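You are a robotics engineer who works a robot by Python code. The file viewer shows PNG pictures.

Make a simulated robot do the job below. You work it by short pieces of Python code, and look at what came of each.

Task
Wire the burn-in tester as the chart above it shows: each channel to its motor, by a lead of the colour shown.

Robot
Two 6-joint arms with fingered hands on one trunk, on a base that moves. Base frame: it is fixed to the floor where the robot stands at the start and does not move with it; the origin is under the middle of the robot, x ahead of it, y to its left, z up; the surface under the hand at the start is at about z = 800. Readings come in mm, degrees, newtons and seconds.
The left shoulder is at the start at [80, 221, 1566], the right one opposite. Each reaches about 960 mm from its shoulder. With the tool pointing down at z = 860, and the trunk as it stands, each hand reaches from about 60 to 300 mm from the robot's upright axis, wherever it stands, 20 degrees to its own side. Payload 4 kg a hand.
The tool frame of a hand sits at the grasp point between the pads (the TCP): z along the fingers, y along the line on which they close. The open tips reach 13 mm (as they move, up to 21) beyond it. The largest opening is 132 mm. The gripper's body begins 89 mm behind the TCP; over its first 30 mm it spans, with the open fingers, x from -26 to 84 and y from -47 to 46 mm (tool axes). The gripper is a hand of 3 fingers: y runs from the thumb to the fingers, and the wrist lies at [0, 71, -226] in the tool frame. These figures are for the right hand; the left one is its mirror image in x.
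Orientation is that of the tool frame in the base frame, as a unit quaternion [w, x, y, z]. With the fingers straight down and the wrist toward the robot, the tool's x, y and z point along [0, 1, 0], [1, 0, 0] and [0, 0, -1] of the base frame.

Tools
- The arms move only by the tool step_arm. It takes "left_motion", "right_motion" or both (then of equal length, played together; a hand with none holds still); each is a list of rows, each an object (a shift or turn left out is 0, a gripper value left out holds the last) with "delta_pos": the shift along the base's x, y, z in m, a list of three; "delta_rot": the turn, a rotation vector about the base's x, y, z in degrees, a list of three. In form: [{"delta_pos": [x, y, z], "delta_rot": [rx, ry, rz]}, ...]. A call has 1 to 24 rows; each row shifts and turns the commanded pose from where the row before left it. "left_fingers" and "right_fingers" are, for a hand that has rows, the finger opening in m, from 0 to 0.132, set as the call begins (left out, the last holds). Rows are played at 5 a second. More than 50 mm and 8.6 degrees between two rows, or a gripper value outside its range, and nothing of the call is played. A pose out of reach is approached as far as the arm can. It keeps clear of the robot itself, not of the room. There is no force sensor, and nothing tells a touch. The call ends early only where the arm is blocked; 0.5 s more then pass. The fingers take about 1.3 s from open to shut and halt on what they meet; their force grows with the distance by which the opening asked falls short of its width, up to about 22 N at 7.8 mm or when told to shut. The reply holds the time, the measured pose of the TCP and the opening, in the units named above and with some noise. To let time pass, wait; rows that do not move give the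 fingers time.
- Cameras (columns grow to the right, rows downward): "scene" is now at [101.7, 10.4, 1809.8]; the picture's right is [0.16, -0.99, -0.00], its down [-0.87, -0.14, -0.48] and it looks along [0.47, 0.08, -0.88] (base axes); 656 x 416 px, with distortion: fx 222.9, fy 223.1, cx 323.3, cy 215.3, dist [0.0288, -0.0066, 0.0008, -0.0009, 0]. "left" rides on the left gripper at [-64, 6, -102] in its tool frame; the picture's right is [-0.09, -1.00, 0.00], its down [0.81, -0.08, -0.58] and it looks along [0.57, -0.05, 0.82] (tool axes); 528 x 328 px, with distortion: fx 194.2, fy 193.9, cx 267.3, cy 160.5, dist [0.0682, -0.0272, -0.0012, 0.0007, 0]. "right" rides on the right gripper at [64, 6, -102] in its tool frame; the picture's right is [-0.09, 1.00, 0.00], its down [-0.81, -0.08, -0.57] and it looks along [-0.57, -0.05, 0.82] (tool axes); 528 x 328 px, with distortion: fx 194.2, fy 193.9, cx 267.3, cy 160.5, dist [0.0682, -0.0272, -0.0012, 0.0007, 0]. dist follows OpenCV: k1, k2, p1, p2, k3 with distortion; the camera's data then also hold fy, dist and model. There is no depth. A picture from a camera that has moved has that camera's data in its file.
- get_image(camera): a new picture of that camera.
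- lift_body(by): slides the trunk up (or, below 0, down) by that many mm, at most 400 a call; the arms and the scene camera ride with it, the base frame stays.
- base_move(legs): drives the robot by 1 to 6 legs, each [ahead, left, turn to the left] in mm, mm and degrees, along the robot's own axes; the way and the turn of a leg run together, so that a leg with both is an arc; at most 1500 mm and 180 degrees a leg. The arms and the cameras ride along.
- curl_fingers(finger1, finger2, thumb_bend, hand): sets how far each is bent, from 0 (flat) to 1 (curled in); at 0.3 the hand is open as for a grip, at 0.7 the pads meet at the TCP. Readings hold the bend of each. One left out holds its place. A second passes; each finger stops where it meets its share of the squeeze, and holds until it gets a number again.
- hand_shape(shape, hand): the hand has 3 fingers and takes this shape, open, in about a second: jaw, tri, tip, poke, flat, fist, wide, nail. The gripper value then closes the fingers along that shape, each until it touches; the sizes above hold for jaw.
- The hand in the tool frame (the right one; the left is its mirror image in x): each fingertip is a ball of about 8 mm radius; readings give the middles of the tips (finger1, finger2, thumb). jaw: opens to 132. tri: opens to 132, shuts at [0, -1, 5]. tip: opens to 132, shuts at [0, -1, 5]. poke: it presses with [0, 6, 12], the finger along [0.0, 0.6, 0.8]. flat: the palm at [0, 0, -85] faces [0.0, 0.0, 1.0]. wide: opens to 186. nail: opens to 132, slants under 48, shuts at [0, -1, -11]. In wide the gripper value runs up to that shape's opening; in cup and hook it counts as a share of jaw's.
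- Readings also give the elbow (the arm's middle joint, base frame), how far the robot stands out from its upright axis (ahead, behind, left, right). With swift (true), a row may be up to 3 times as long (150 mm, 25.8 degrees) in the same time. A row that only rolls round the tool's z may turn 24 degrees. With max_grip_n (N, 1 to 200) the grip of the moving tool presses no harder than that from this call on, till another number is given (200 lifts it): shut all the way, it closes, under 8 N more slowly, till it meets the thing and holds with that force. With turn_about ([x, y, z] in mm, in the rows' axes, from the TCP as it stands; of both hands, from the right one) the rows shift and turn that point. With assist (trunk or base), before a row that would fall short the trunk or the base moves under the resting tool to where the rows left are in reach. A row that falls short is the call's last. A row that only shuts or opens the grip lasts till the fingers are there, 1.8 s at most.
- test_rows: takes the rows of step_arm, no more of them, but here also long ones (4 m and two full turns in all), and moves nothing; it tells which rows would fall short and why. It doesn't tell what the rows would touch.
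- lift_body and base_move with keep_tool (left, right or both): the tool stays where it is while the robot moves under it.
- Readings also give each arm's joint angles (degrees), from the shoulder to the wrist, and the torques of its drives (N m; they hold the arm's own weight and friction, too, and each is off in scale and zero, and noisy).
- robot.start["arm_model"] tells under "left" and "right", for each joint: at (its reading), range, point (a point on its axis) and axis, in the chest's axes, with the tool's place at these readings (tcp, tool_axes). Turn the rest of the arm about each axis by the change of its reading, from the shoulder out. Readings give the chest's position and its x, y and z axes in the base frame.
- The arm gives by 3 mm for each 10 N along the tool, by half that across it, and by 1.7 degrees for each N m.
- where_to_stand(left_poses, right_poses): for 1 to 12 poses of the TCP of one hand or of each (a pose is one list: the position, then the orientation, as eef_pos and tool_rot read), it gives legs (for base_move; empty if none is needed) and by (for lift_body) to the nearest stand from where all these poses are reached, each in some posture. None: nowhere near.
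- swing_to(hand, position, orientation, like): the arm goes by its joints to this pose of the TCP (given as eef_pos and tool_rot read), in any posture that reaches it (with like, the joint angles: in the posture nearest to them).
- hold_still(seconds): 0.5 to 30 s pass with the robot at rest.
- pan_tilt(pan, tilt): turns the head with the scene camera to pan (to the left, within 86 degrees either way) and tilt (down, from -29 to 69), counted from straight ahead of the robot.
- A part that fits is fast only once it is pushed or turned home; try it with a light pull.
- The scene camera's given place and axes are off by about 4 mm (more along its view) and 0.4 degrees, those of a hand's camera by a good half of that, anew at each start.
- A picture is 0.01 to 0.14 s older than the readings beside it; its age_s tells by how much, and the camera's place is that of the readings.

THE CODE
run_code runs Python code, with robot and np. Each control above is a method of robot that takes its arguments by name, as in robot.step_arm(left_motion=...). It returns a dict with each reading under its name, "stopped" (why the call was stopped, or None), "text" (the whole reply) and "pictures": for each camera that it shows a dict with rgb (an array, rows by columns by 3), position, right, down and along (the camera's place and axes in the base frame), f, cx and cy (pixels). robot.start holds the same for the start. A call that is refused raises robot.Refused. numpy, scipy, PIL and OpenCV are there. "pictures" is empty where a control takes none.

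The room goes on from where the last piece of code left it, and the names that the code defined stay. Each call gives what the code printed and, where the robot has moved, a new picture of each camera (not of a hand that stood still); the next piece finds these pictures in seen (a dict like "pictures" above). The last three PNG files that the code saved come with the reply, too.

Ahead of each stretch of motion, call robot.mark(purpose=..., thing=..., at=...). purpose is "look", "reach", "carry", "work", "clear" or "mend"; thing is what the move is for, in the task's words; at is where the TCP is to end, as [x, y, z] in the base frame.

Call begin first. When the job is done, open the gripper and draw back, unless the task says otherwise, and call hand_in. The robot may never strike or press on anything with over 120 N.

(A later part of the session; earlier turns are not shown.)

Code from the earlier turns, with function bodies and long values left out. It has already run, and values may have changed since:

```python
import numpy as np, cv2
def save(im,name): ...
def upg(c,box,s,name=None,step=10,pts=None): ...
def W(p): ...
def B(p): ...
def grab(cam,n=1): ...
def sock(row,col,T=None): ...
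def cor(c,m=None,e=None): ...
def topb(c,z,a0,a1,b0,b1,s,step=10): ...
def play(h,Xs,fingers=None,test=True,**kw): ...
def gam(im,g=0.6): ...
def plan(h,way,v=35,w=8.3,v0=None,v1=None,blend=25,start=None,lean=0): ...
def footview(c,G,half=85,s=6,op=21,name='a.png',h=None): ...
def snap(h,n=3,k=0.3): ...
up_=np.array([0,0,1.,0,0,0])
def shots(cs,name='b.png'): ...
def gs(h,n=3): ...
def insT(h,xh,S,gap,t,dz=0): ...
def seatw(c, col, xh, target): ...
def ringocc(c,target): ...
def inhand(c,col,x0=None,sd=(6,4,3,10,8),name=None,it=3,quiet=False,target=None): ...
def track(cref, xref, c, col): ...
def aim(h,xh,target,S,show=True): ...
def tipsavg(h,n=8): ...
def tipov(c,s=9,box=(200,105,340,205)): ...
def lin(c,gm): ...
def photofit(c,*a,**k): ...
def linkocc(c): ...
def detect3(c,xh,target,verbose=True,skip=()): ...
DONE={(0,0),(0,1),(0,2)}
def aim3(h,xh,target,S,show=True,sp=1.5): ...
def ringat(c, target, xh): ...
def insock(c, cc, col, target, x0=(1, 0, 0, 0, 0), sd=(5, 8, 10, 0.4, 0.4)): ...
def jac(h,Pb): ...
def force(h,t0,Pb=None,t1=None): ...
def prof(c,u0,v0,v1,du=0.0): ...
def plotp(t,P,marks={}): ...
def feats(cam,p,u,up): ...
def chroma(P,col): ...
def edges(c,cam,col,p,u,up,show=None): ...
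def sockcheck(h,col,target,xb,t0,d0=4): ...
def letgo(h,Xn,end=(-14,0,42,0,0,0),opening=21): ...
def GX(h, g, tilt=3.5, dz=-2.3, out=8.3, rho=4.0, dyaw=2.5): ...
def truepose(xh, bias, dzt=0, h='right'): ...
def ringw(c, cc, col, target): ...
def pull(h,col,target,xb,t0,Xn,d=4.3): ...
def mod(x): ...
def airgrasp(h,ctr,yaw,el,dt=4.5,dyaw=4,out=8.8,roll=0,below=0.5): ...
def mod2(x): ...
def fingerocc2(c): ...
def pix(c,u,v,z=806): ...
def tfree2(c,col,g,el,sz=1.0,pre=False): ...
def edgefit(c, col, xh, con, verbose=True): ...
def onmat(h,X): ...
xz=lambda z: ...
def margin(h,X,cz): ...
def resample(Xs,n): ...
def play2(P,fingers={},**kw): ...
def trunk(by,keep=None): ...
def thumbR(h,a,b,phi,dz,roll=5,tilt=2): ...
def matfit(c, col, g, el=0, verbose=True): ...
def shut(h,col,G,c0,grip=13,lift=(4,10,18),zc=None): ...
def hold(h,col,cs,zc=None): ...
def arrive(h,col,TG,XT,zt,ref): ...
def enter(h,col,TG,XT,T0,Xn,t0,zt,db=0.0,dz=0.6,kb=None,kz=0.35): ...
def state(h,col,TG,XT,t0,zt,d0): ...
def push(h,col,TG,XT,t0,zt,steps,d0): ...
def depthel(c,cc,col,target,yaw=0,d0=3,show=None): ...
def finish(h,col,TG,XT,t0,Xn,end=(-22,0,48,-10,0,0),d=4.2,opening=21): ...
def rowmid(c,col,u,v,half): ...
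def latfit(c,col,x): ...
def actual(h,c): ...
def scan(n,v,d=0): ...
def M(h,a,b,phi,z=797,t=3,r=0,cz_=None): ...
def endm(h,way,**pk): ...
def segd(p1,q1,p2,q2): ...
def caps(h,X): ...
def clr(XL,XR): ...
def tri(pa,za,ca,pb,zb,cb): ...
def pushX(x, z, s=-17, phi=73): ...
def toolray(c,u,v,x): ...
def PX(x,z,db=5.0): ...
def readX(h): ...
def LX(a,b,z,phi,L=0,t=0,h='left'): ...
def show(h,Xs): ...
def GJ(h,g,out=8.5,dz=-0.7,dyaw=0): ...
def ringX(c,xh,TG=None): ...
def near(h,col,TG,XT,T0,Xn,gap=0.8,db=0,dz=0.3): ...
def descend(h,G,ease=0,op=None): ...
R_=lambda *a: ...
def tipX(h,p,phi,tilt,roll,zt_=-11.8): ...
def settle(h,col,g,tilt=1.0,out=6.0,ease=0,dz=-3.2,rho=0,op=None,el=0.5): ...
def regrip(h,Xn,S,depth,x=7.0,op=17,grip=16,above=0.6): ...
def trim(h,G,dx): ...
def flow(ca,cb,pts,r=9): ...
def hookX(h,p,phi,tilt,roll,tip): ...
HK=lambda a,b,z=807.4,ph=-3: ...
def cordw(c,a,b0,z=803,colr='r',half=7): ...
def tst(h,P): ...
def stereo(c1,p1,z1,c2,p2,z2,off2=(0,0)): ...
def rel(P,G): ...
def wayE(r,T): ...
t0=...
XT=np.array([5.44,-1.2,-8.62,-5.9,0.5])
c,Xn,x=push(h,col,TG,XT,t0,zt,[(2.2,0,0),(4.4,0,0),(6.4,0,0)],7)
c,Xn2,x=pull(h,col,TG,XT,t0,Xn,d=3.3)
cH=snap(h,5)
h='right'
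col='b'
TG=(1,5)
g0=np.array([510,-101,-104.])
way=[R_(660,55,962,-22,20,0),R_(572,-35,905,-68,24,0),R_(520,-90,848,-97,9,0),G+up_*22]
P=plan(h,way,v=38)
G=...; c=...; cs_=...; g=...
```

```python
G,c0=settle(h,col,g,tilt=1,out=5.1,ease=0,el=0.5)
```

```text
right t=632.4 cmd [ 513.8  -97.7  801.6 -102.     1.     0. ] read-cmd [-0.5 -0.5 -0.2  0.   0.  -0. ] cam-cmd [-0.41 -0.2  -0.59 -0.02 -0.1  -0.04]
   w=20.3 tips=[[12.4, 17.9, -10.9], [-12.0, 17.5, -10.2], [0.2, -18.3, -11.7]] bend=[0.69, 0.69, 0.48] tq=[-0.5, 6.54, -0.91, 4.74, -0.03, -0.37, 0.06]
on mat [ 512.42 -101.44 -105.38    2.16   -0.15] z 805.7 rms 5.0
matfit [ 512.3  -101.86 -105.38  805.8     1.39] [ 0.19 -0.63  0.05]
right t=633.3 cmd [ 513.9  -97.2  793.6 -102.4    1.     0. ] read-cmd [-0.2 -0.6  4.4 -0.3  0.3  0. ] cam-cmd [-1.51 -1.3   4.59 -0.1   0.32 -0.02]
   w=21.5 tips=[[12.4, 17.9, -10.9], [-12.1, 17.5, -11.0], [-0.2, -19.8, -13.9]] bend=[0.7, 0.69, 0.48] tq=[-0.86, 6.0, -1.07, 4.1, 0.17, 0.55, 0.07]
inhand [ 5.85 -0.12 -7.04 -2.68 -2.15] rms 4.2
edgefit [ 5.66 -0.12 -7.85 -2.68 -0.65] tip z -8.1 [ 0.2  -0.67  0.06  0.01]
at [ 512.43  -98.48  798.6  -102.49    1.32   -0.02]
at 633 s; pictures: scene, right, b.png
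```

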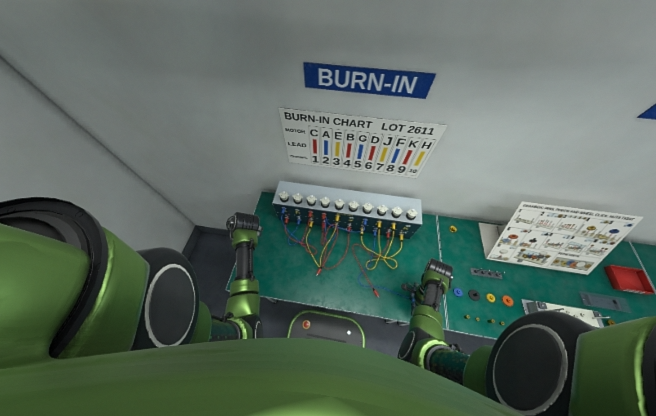

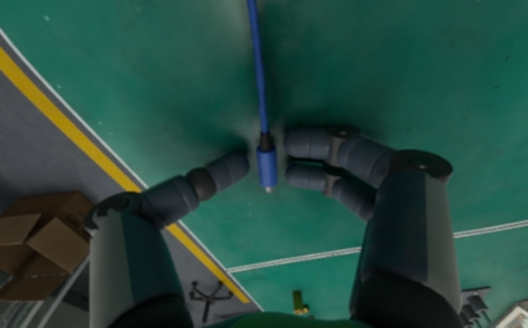

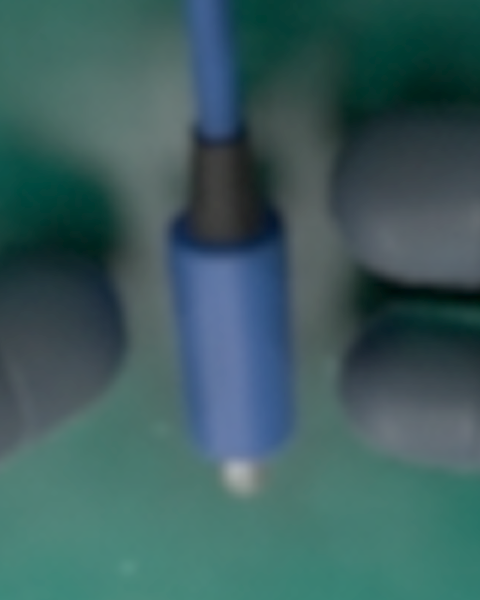

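```python
XT,zt,cs=shut(h,col,G,c0,lift=(4,9,14)); XT=latfit(cs[2],col,XT); print(XT,zt)
```

```text
right t=634.2 cmd [ 513.9  -97.2  793.6 -102.4    1.     0. ] read-cmd [ 0.2 -0.8  4.9 -0.3  0.4  0.1] cam-cmd [-1.11 -1.36  5.07 -0.09  0.31  0.08]
   w=6.8 tips=[[11.9, 11.2, -9.8], [-12.3, 11.2, -9.4], [-0.3, -14.0, -12.6]] bend=[0.73, 0.73, 0.54] tq=[-0.95, 5.12, -0.9, 3.87, 0.17, 0.63, 0.08]
right t=635.3 cmd [ 513.9  -97.2  807.6 -102.4    1.     0. ] read-cmd [-0.  -0.4  0.2 -0.3  0.4  0.2] cam-cmd [-0.5  -1.85  0.97 -0.08  0.41  0.2 ]
   w=8.1 tips=[[12.4, 9.7, -11.1], [-11.7, 10.1, -11.1], [0.3, -11.8, -14.2]] bend=[0.74, 0.73, 0.54] tq=[-0.71, 6.04, -0.72, 5.57, -0.08, -0.54, 0.02]
height read 799.1
inhand [ 3.88 -1.82 -8.81 -4.98  0.27] rms 5.8
inhand [ 4.73 -1.56 -9.13 -6.41 -0.36] rms 4.3
edgefit [ 5.7  -1.82 -7.33 -4.98 -0.55] tip z -7.5 [ 0.21 -0.69  0.06  0.01]
edgefit [ 6.27 -1.56 -7.7  -6.41 -1.1 ] tip z -8.1 [ 0.19 -0.62  0.05 -0.01]
latfit [ 6.27 -2.19 -7.7  -3.89 -1.1 ] widths 14.1 18.9
[ 6.27 -2.19 -7.7  -3.89 -1.1 ] -7.580083738601823
at 635 s; pictures: scene, right, b.png
```

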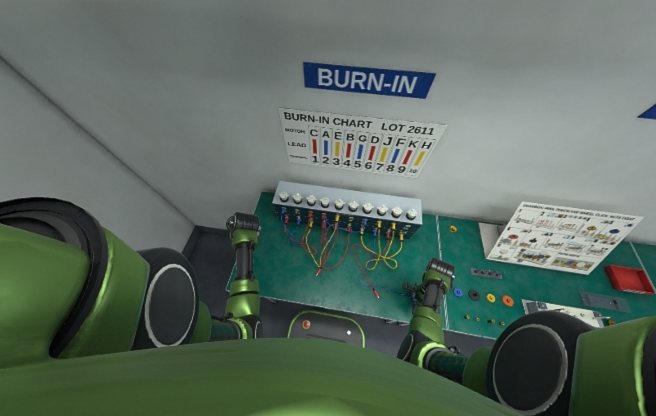

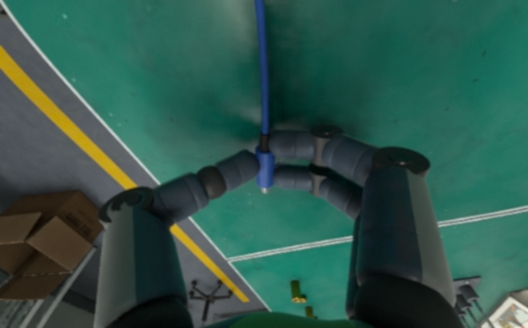

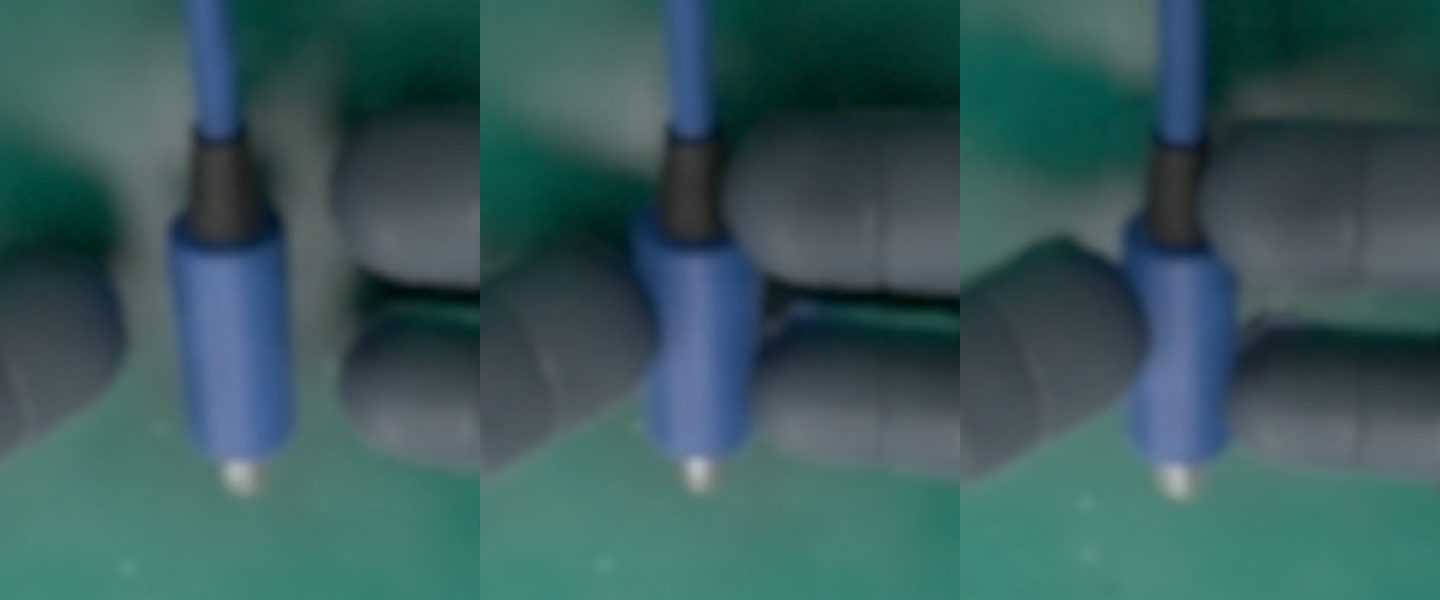

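```python
zt=-8.5; XT=edgefit(cs[2],col,XT,xz(zt)); XT[1]=-1.4; XT[3]=-5.6
S=B(sock(*TG)); T0=1.2; F=insT(h,XT,S,5,T0,0.6); print(S,F)
way=[[510,-130,811,-101,2,1],[535,-182,822,-100,3,3]]
P1=plan(h,way,v=24,v0=9,v1=9,blend=35)
if show(h,P1):
    robot.mark(purpose='carry',thing='blue plug of channel 8 to motor F',at=W(F[:3]).round().tolist())
    play(h,P1)
    c=gs(h,4); shots((cs[2],c)); xe=edgefit(c,col,XT,xz(zt))
    cs_=grab('scene',10); save(gam(upg(cs_,(330,195,450,315),9,step=0),0.7),'a.png')
```

```text
edgefit [ 5.39 -2.19 -8.59 -3.89 -0.91] tip z -8.9 [ 0.2  -0.66  0.05 -0.01]
[793.64 211.82 934.55] [762.83 212.65 925.7    5.71   1.2    0.  ]
6 rows, margins [8, 8, 9, 10, 10, 11, 11] err 0.0
right t=637.0 cmd [ 535. -182.  822. -100.    3.    3.] read-cmd [-2.  -1.3 -0.1 -0.1  0.2  0.2] cam-cmd [-0.34 -0.34 -0.65 -0.15  0.12  0.11]
   w=8.1 tips=[[12.4, 9.7, -11.1], [-11.7, 10.1, -11.1], [0.3, -11.8, -14.2]] bend=[0.74, 0.73, 0.54] tq=[-0.9, 8.92, -1.05, 5.62, -0.27, -0.3, 0.08]
edgefit [ 5.65 -1.4  -8.52 -5.6  -0.19] tip z -8.6 [ 0.18 -0.59  0.05 -0.01]
at 637 s; pictures: scene, right, b.png, a.png
```

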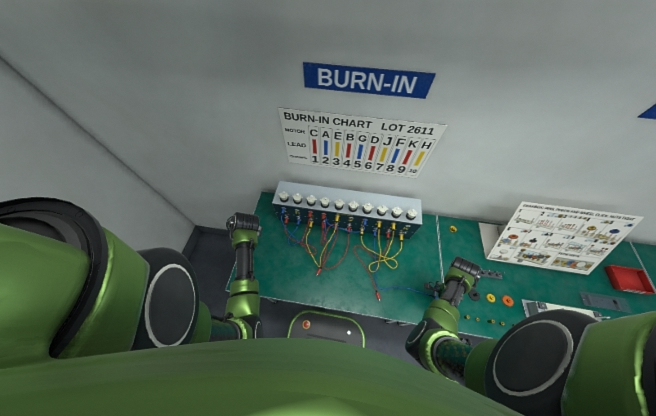

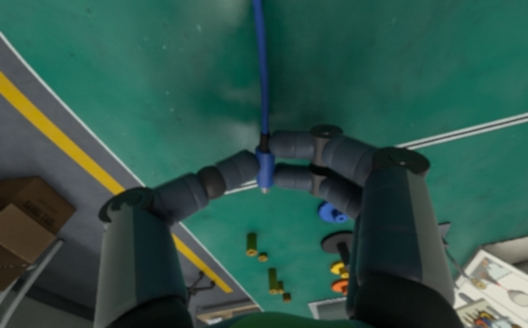

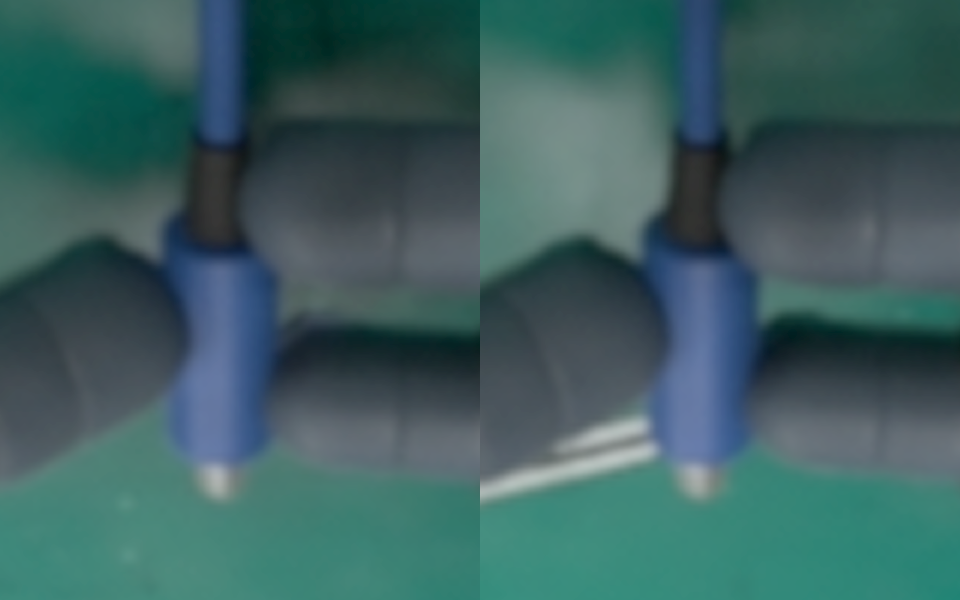

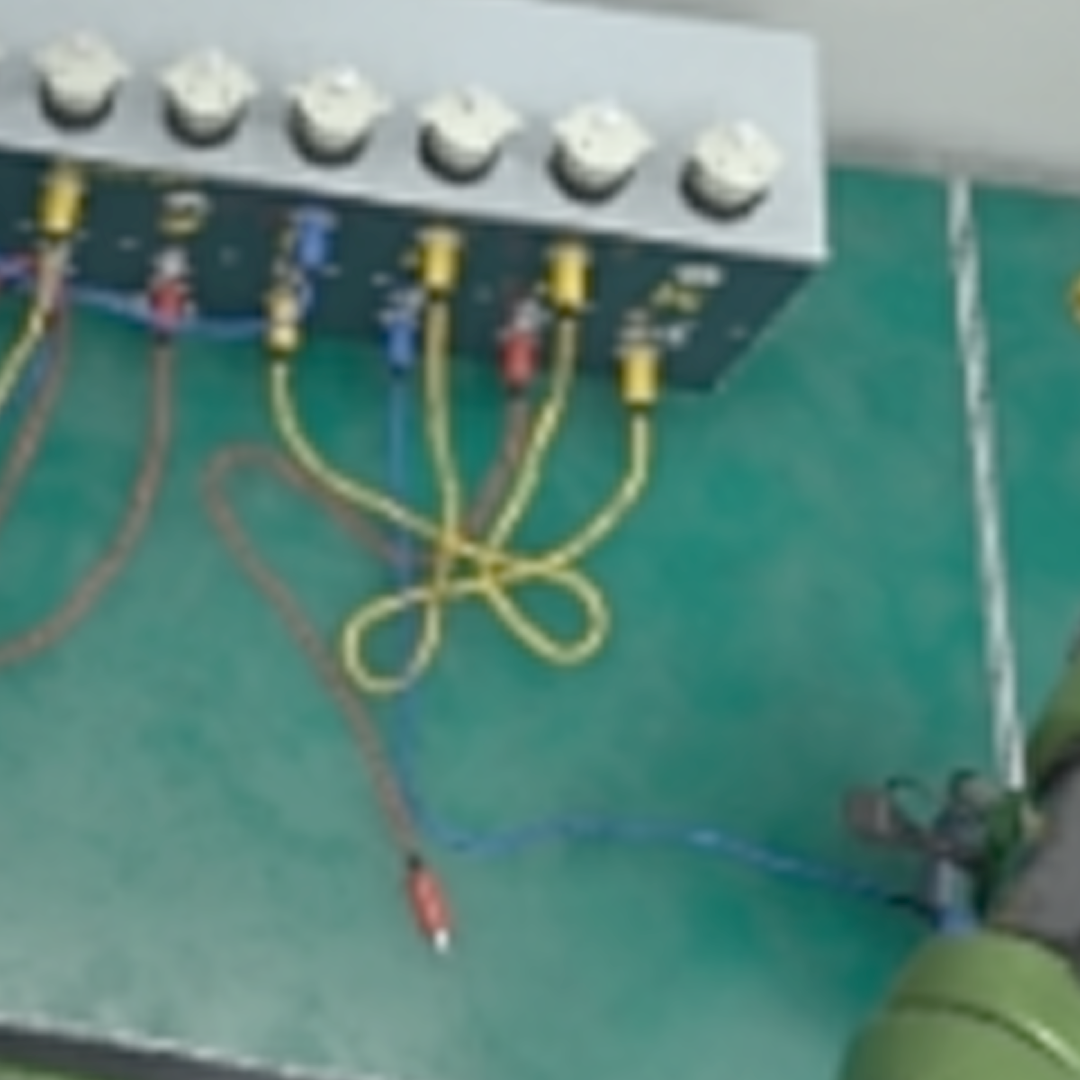

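```python
way2=[R_(590,-170,860,-80,12,3),R_(612,-70,915,-48,16,6),R_(622,90,934,-22,12,6),R_(672,204,934,-2,5,4),F-[30,0,-3,0,0,0],F]
P2=plan(h,way2,v=28,v0=10,v1=7,blend=40)
if show(h,P2):
    play(h,P2)
    c,Xn,xe,t0=arrive(h,col,TG,XT,zt,cs[2])
```

```text
23 rows, margins [11, 11, 12, 14, 15, 15, 15, 16, 16, 15, 14, 13, 12, 11, 10, 9, 9, 9, 10, 12, 14, 16, 18, 19] err 0.0
right t=642.5 cmd [762.8 212.6 925.7   5.7   1.2   0. ] read-cmd [-0.9  0.1 -1.1 -0.2  0.2  0.3] cam-cmd [ 0.42  0.78 -0.42 -0.1   0.2   0.13]
   w=7.4 tips=[[12.4, 9.7, -11.1], [-11.7, 10.1, -11.1], [0.3, -11.8, -14.2]] bend=[0.74, 0.74, 0.55] tq=[-0.74, 16.12, -0.82, 6.08, -0.42, -0.14, 0.07]
rings [(1, 6)] actual-cmd [-0.02  0.82 -0.88 -0.1   0.19  0.13] tip [-5.05  0.74 -0.21] [0.01 2.28]
edgefit [ 5.32 -1.4  -8.42 -5.6   0.83] tip z -8.1 [ 0.09 -0.3   0.02 -0.  ]
at 643 s; pictures: scene, right, b.png, a.png
```

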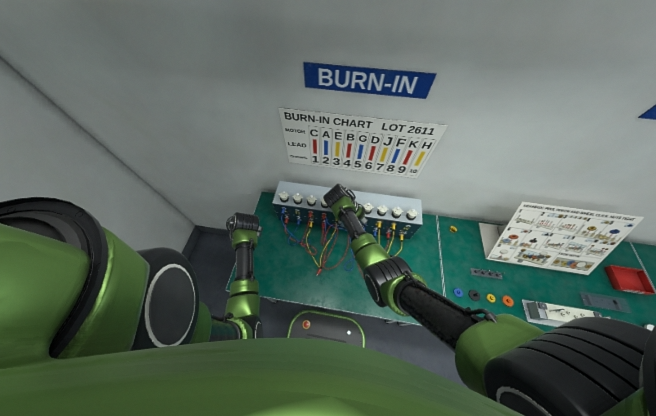

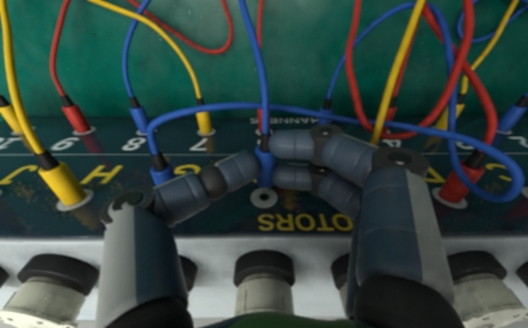

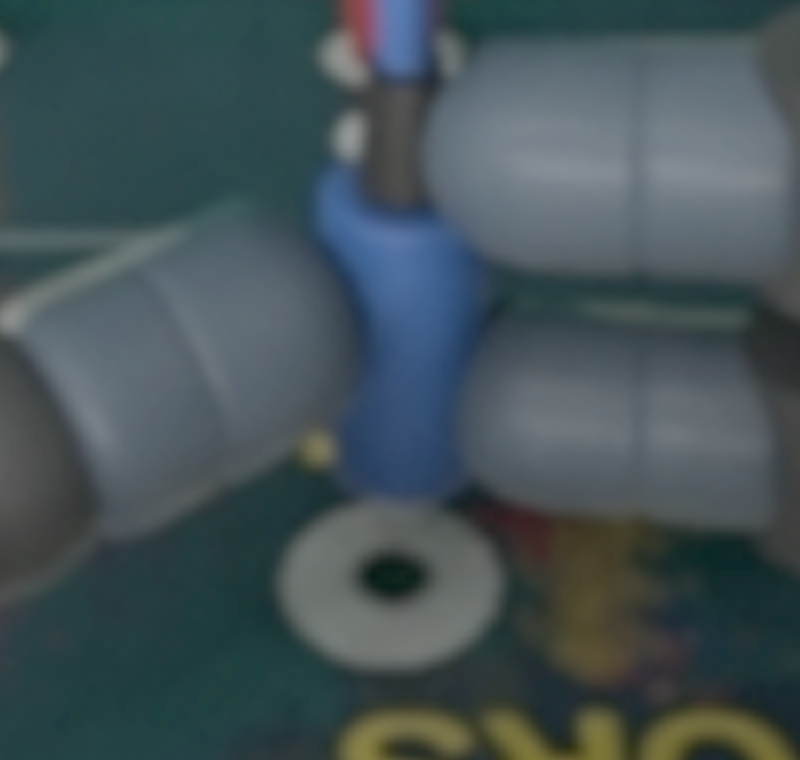

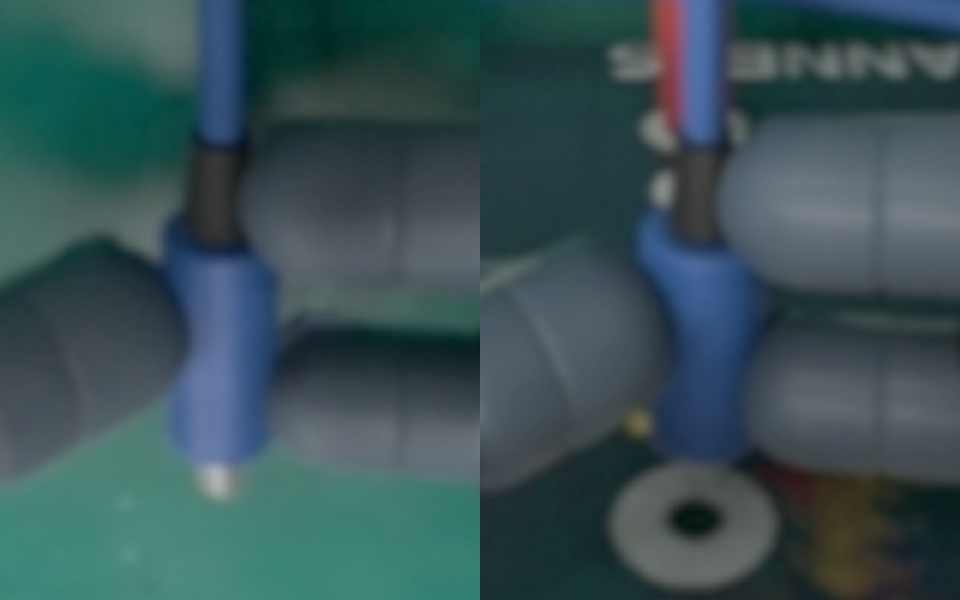

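```python
XT=np.array([5.3,-1.35,-8.45,-5.6,0.4]); T0=2.1
c,Xn=near(h,col,TG,XT,T0,Xn,gap=0.5,db=0.0,dz=0.6)
```

```text
right t=643.5 cmd [767.6 212.6 925.9   5.7   2.1   0. ] read-cmd [-0.  -0.7  0.9 -0.  -0.2  0.2] cam-cmd [-0.55 -0.63  1.55 -0.04 -0.28  0.19]
   w=7.3 tips=[[12.4, 9.7, -11.1], [-11.7, 10.1, -11.1], [0.3, -10.8, -13.6]] bend=[0.74, 0.73, 0.55] tq=[0.08, 17.06, -0.99, 6.28, -0.73, -0.08, 0.19]
rings [(1, 6)] actual-cmd [-1.24 -0.59  0.87 -0.04 -0.29  0.19] tip [-1.69 -0.64  1.32] [0.07 1.38]
at 643 s; pictures: scene, right, b.png
```

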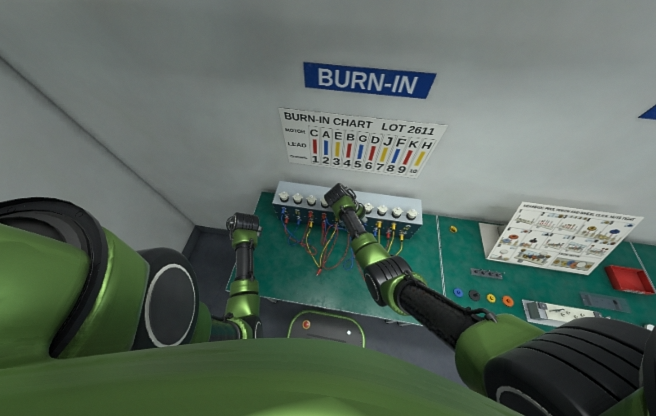

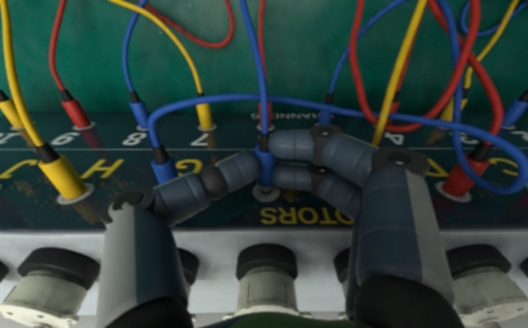

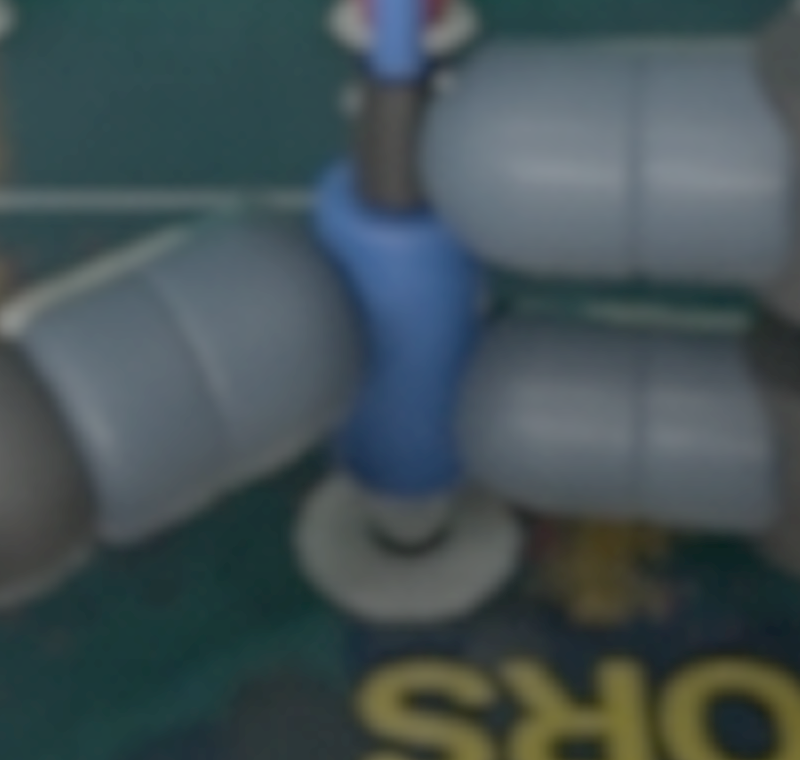

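```python
c,Xn,x=push(h,col,TG,XT,t0,zt,[(1.8,0.3,-0.4),(4,0.4,-0.5)],2)
```

```text
right t=644.2 cmd [771.6 213.  925.4   5.7   2.1   0. ] read-cmd [-2.6 -0.9  1.  -0.  -0.2  0.2] cam-cmd [-1.41 -1.85  1.59 -0.15 -0.25  0.15]
   w=7.3 tips=[[12.4, 9.7, -11.1], [-11.7, 10.1, -11.1], [0.3, -10.8, -13.6]] bend=[0.74, 0.73, 0.55] tq=[0.58, 18.73, -0.96, 6.7, -0.95, 0.43, 0.35]
rings [(1, 6)] actual [769.4 212.4 926.3   5.6   1.8   0.2] -cmd [-2.1 -0.6  0.9 -0.1 -0.3  0.2]
force by hand [ 3.6 -0.7 -0.1] resid [-0.28 -0.93  0.2  -0.02 -0.01  0.04]
edges: depth 1.4 el 1.0 resid [ 0.09 -0.28  0.01] front only 1.2
tip [ 1.42 -0.27  0.88] [-0.03  1.41]
edgefit [ 4.74 -1.35 -8.38 -5.6   1.48] tip z -7.8 [ 0.08 -0.26  0.02 -0.  ]
at 644 s; pictures: scene, b.png
```

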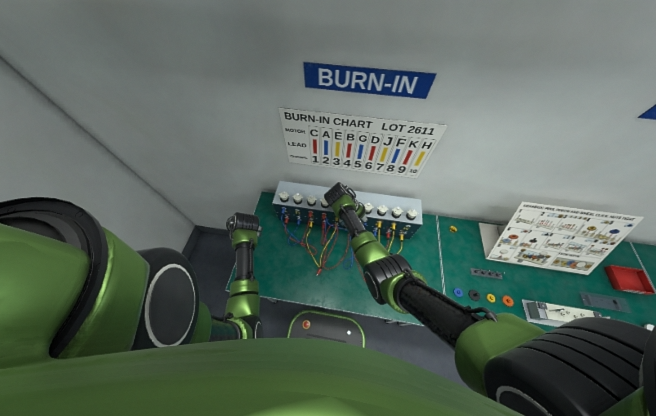

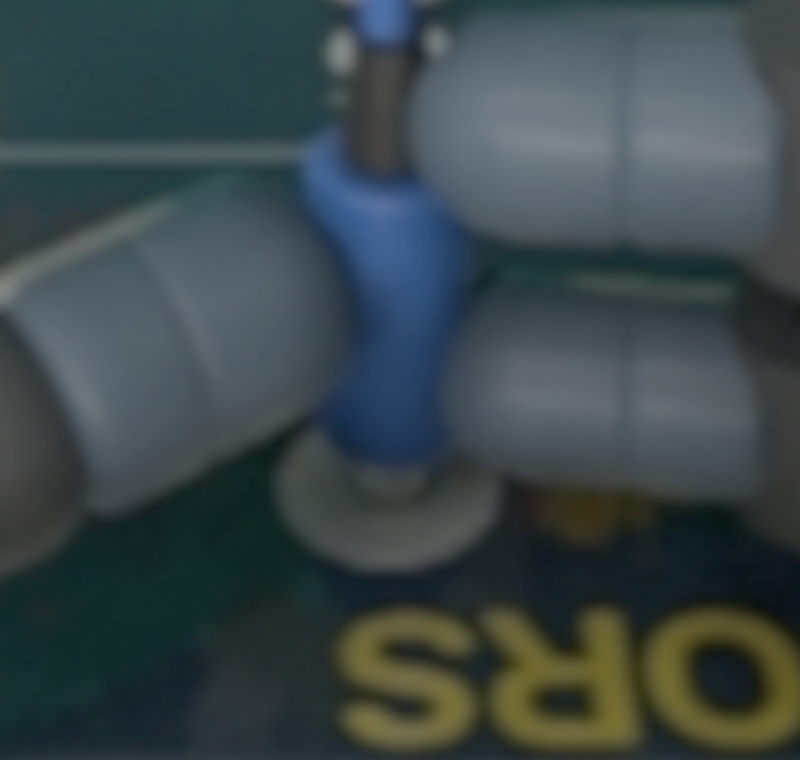

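```python
c,Xn,x=push(h,col,TG,XT,t0,zt,[(2.3,0.1,-0.2),(4.6,0.1,-0.3)],4)
```

```text
right t=645.0 cmd [776.2 213.1 925.1   5.7   2.1   0. ] read-cmd [-3.9 -2.2  0.7  0.1 -0.4  0.1] cam-cmd [-3.   -1.27  1.04 -0.06 -0.29  0.15]
   w=7.3 tips=[[12.4, 9.7, -11.1], [-11.7, 10.1, -11.1], [0.3, -10.8, -13.6]] bend=[0.74, 0.73, 0.55] tq=[1.84, 20.74, -0.87, 7.78, -1.57, 1.13, 0.81]
rings [(1, 6)] actual [772.2 212.3 925.3   5.7   1.8   0.2] -cmd [-3.9 -0.9  0.1 -0.1 -0.3  0.2]
force by hand [ 8.2 -1.5 -0.5] resid [-0.27 -0.81  0.17 -0.05  0.02 -0.02]
edges: depth 12.5 el 28.5 resid [ 5.73  1.57 -6.73] front only 17.1
tip [ 4.21 -0.42 -0.2 ] [0.05 1.36]
edgefit [ 4.47 -1.35 -8.5  -5.6   0.01] tip z -8.5 [ 0.09 -0.28  0.02 -0.  ]
at 645 s; pictures: scene, b.png
```

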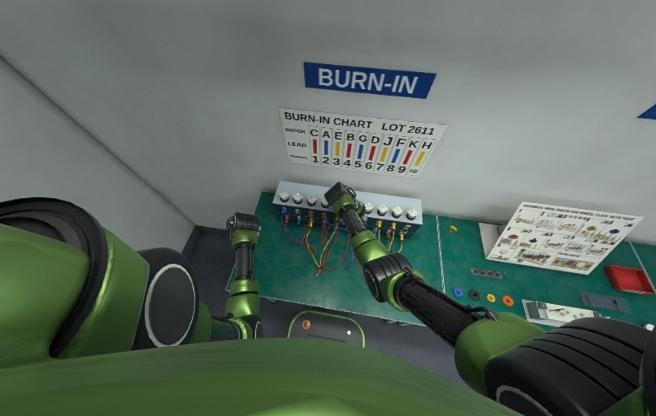

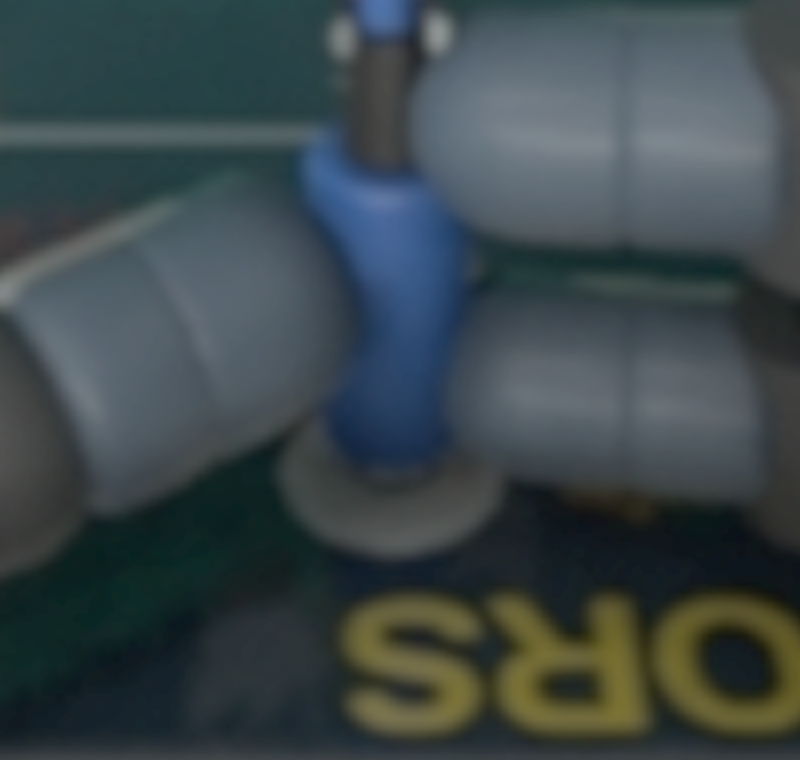

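```python
c,Xn,x=push(h,col,TG,XT,t0,zt,[(2.2,0.1,0.1),(4.4,0.2,0.2),(6.6,0.3,0.2)],7); seatw(c,col,XT,TG)
```

```text
right t=646.1 cmd [782.8 213.4 925.3   5.7   2.1   0. ] read-cmd [-7.8 -1.2  0.4  0.1 -0.4  0.1] cam-cmd [-6.46 -0.98 -0.04 -0.02 -0.29  0.02]
   w=7.3 tips=[[12.4, 9.7, -11.1], [-11.7, 10.1, -11.1], [0.3, -10.8, -13.6]] bend=[0.74, 0.73, 0.55] tq=[2.96, 22.68, -0.95, 9.16, -2.16, 2.05, 1.26]
rings [(1, 6)] actual [776.5 212.4 925.5   5.7   1.8   0. ] -cmd [-6.2 -1.   0.2 -0.  -0.3  0. ]
force by hand [13.5 -1.8 -1.3] resid [-0.26 -0.33 -0.01 -0.06  0.04 -0.05]
edges: depth 14.4 el 28.4 resid [ 2.75  0.55 -3.16] front only 16.1
tip [ 8.53 -0.23  0.05] [0.1 1.4]
edgefit [  7.31  -1.35 -12.44  -5.6  -32.14] tip z -23.3 [ 0.9   0.17 -1.   -0.16]
ring shows 4.59 mm
at 646 s; pictures: scene, right, b.png
```

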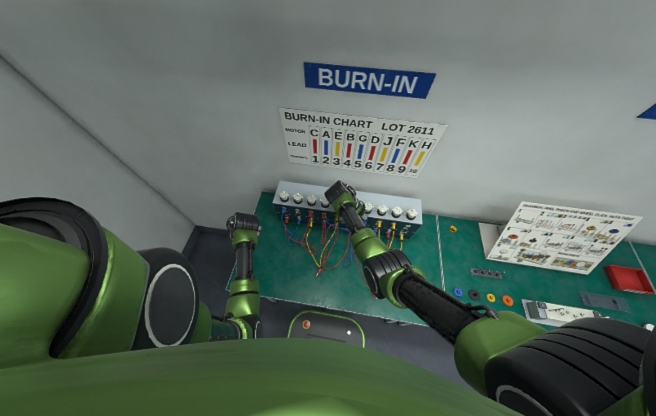

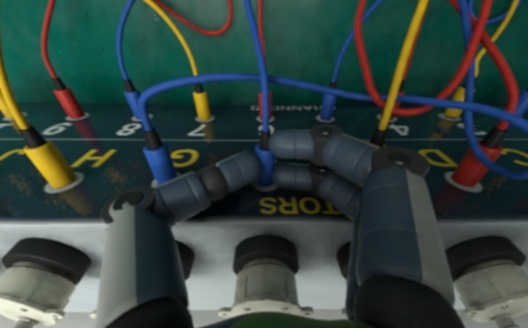

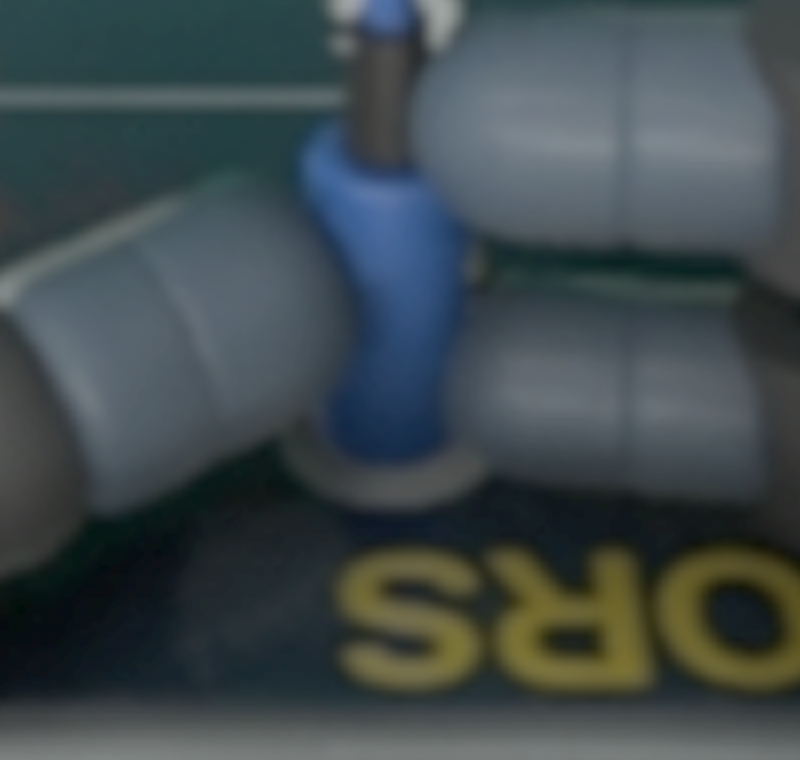

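```python
c,Xn2,x=pull(h,col,TG,XT,t0,Xn,d=3.5); seatw(c,col,XT,TG)
```

```text
right t=646.9 cmd [773.  212.4 924.7   5.7   2.1   0. ] read-cmd [ 2.3 -1.7  0.8 -0.  -0.   0.1] cam-cmd [ 3.09 -0.76  1.45 -0.01  0.02  0.1 ]
   w=6.7 tips=[[12.4, 9.7, -11.1], [-11.7, 10.1, -11.1], [0.3, -10.8, -13.6]] bend=[0.74, 0.73, 0.55] tq=[-0.91, 13.47, -0.83, 4.72, -0.34, -0.95, -0.28]
rings [(1, 6)] actual [775.7 212.  925.8   5.7   2.1   0.1] -cmd [ 2.7 -0.4  1.1 -0.   0.   0.1]
force by hand [-3.6 -1.5 -0.1] resid [ 0.26  0.13  0.1   0.07 -0.04  0.05]
edges: depth 14.9 el 29.4 resid [ 2.59  0.54 -2.96] front only 16.6
ring shows 4.52 mm
at 647 s; pictures: scene, b.png
```

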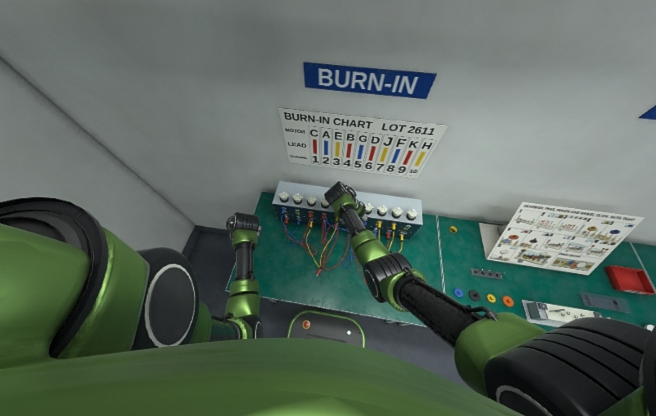

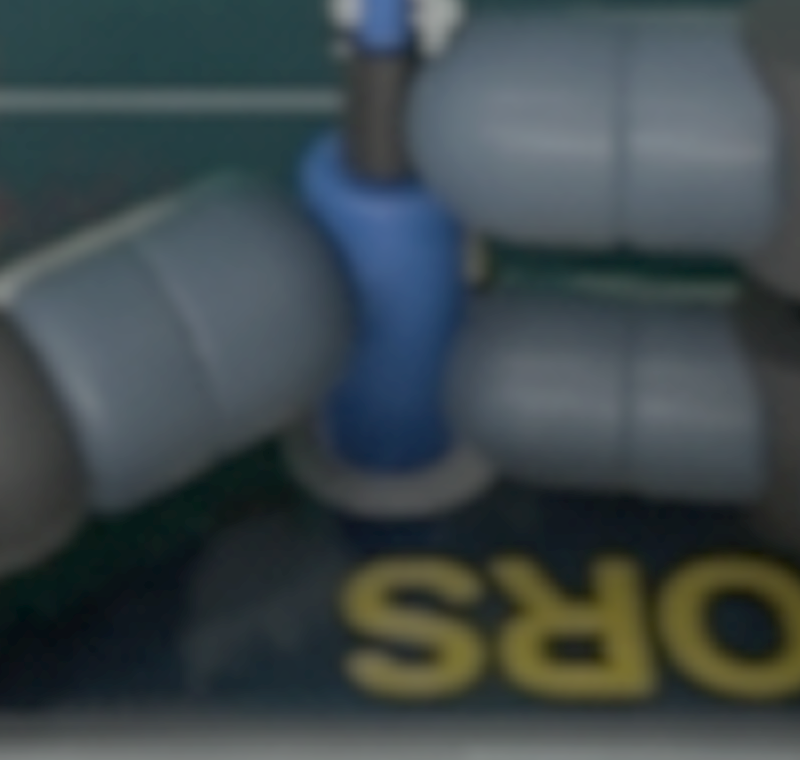

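```python
DONE.add(TG); letgo(h,Xn2,(-40,0,46,0,6,0),21)
cFF=snap(h,5)
save(gam(upg(cFF,(0,0,528,328),2.5,step=0),0.75),'b.png')
cs_=grab('scene',10); save(gam(topb(cor(cs_),805,440,780,-20,400,3.0,20),0.75),'a.png')
```

```text
right t=648.7 cmd [735.2 212.4 971.8   5.7   8.1   0. ] read-cmd [ 1.2 -2.   0.7 -0.1 -0.   0.1] cam-cmd [-0.84 -2.14  0.89  0.02 -0.14  0.03]
   w=21.2 tips=[[11.5, 18.0, -11.1], [-12.2, 18.5, -11.3], [0.0, -19.9, -12.1]] bend=[0.7, 0.69, 0.48] tq=[-0.84, 14.29, -0.95, 6.19, -0.4, -0.13, 0.07]
at 649 s; pictures: scene, right, b.png, a.png
```

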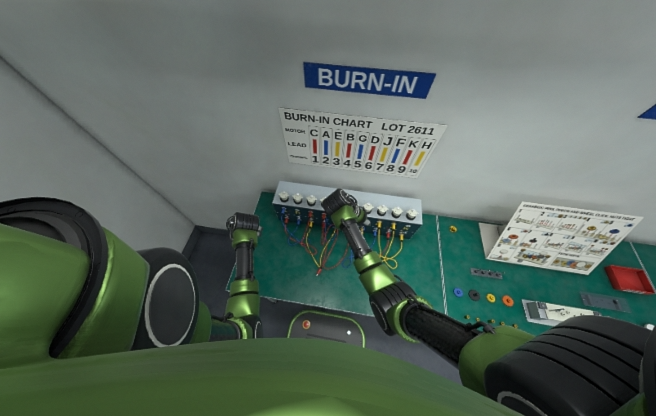

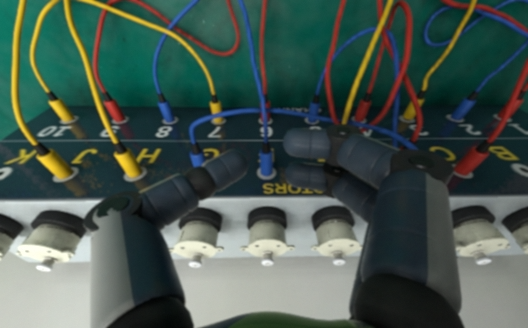

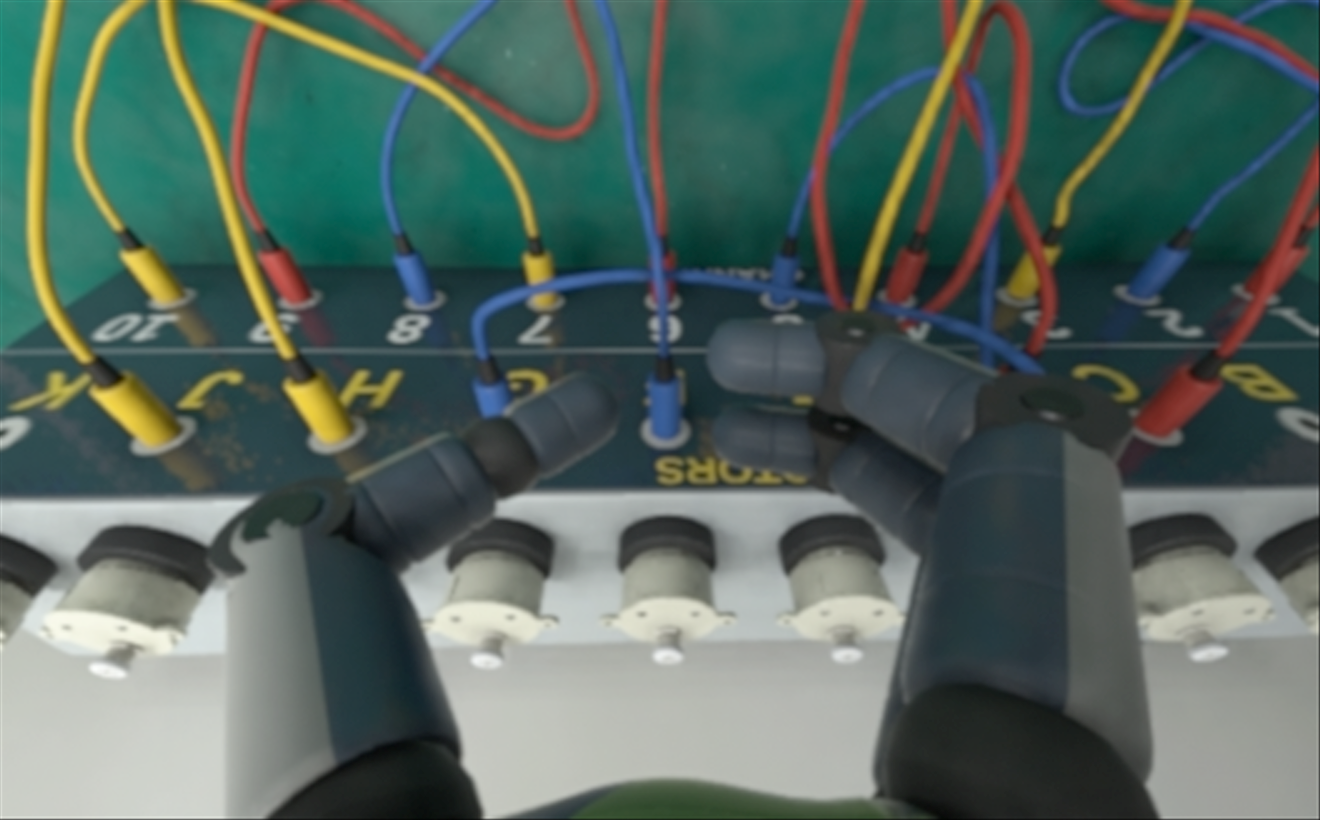

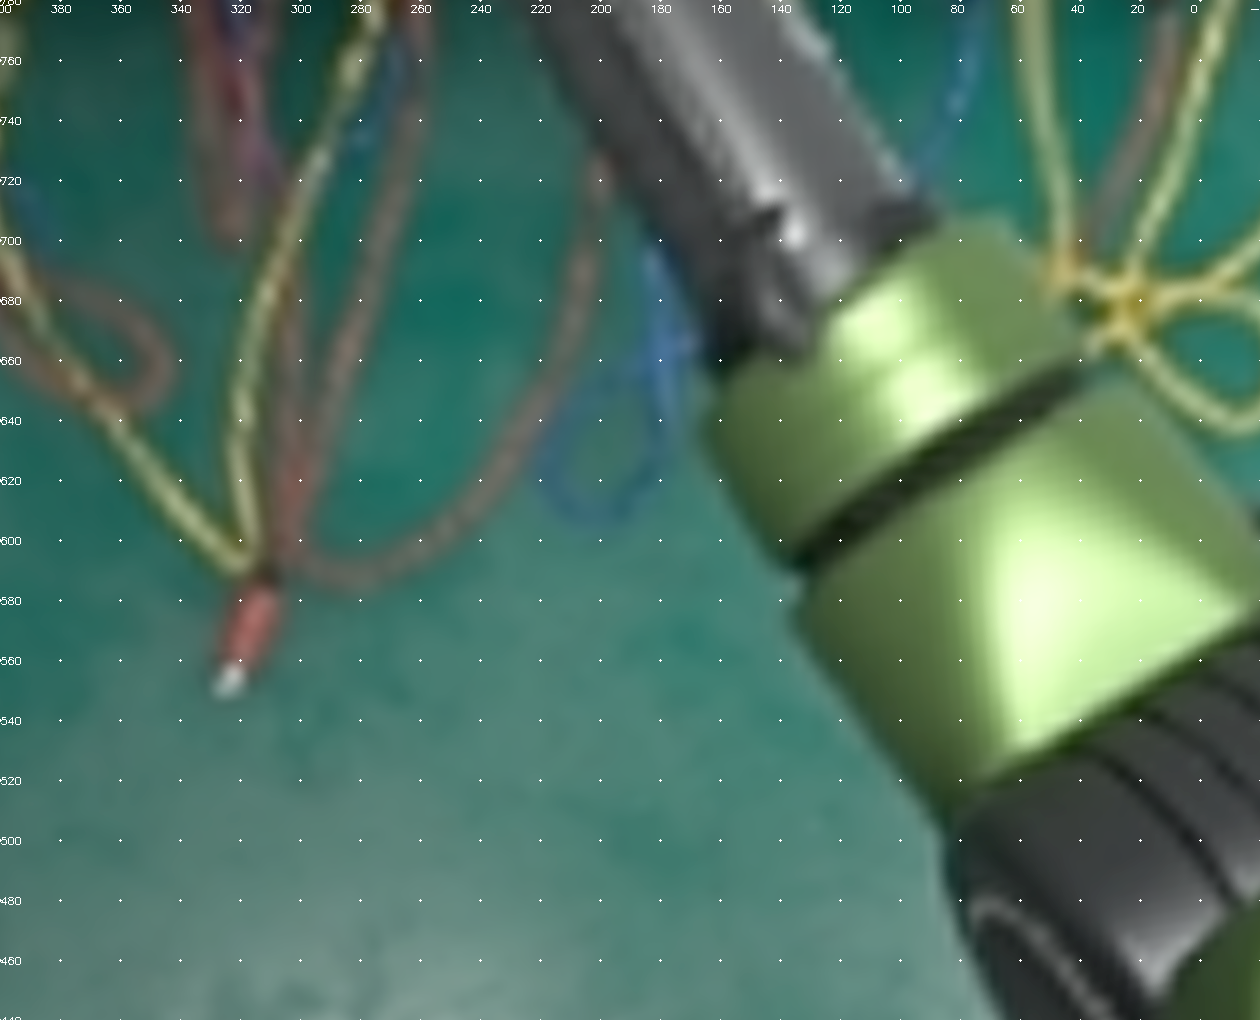

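```python
h='right'; col='r'; TG=(1,9); g0=np.array([511,58,-155.])
G=GX(h,g0,tilt=1,rho=0,dyaw=3,out=5.7,dz=-3.2); print(G)
way=[R_(655,180,968,-20,22,0),R_(565,110,925,-72,28,0),R_(524,68,870,-128,10,0),G+up_*30]
P=plan(h,way,v=38)
if show(h,P):
    robot.mark(purpose='reach',thing='free plug of the red lead of channel 9',at=W(G[:3]).round().tolist())
    play(h,P,fingers=21)
    c=snap(h,5); save(gam(topb(cor(c),805,440,640,-40,160,5,20),0.8),'a.png')
    cs_=grab('scene',16)
    save(gam(upg(cs_,(325,200,425,310),10,step=0),0.7),'c.png')
```

```text
[ 516.15   60.06  793.61 -152.      1.      0.  ]
20 rows, margins [12, 10, 8, 7, 6, 5, 5, 6, 8, 11, 13, 13, 11, 11, 10, 11, 12, 13, 15, 18, 20] err 0.0
right t=653.3 cmd [ 516.2   60.1  823.6 -152.     1.     0. ] read-cmd [-0.9 -1.   1.2  0.1  0.4 -0.1] cam-cmd [-0.77 -1.54  1.69  0.14  0.38 -0.22]
   w=21.2 tips=[[11.5, 18.0, -11.1], [-12.2, 18.5, -11.3], [0.0, -19.9, -12.1]] bend=[0.7, 0.69, 0.48] tq=[-0.16, 4.01, -0.97, 5.31, 0.55, -0.19, 0.09]
at 653 s; pictures: scene, right, a.png, c.png
```

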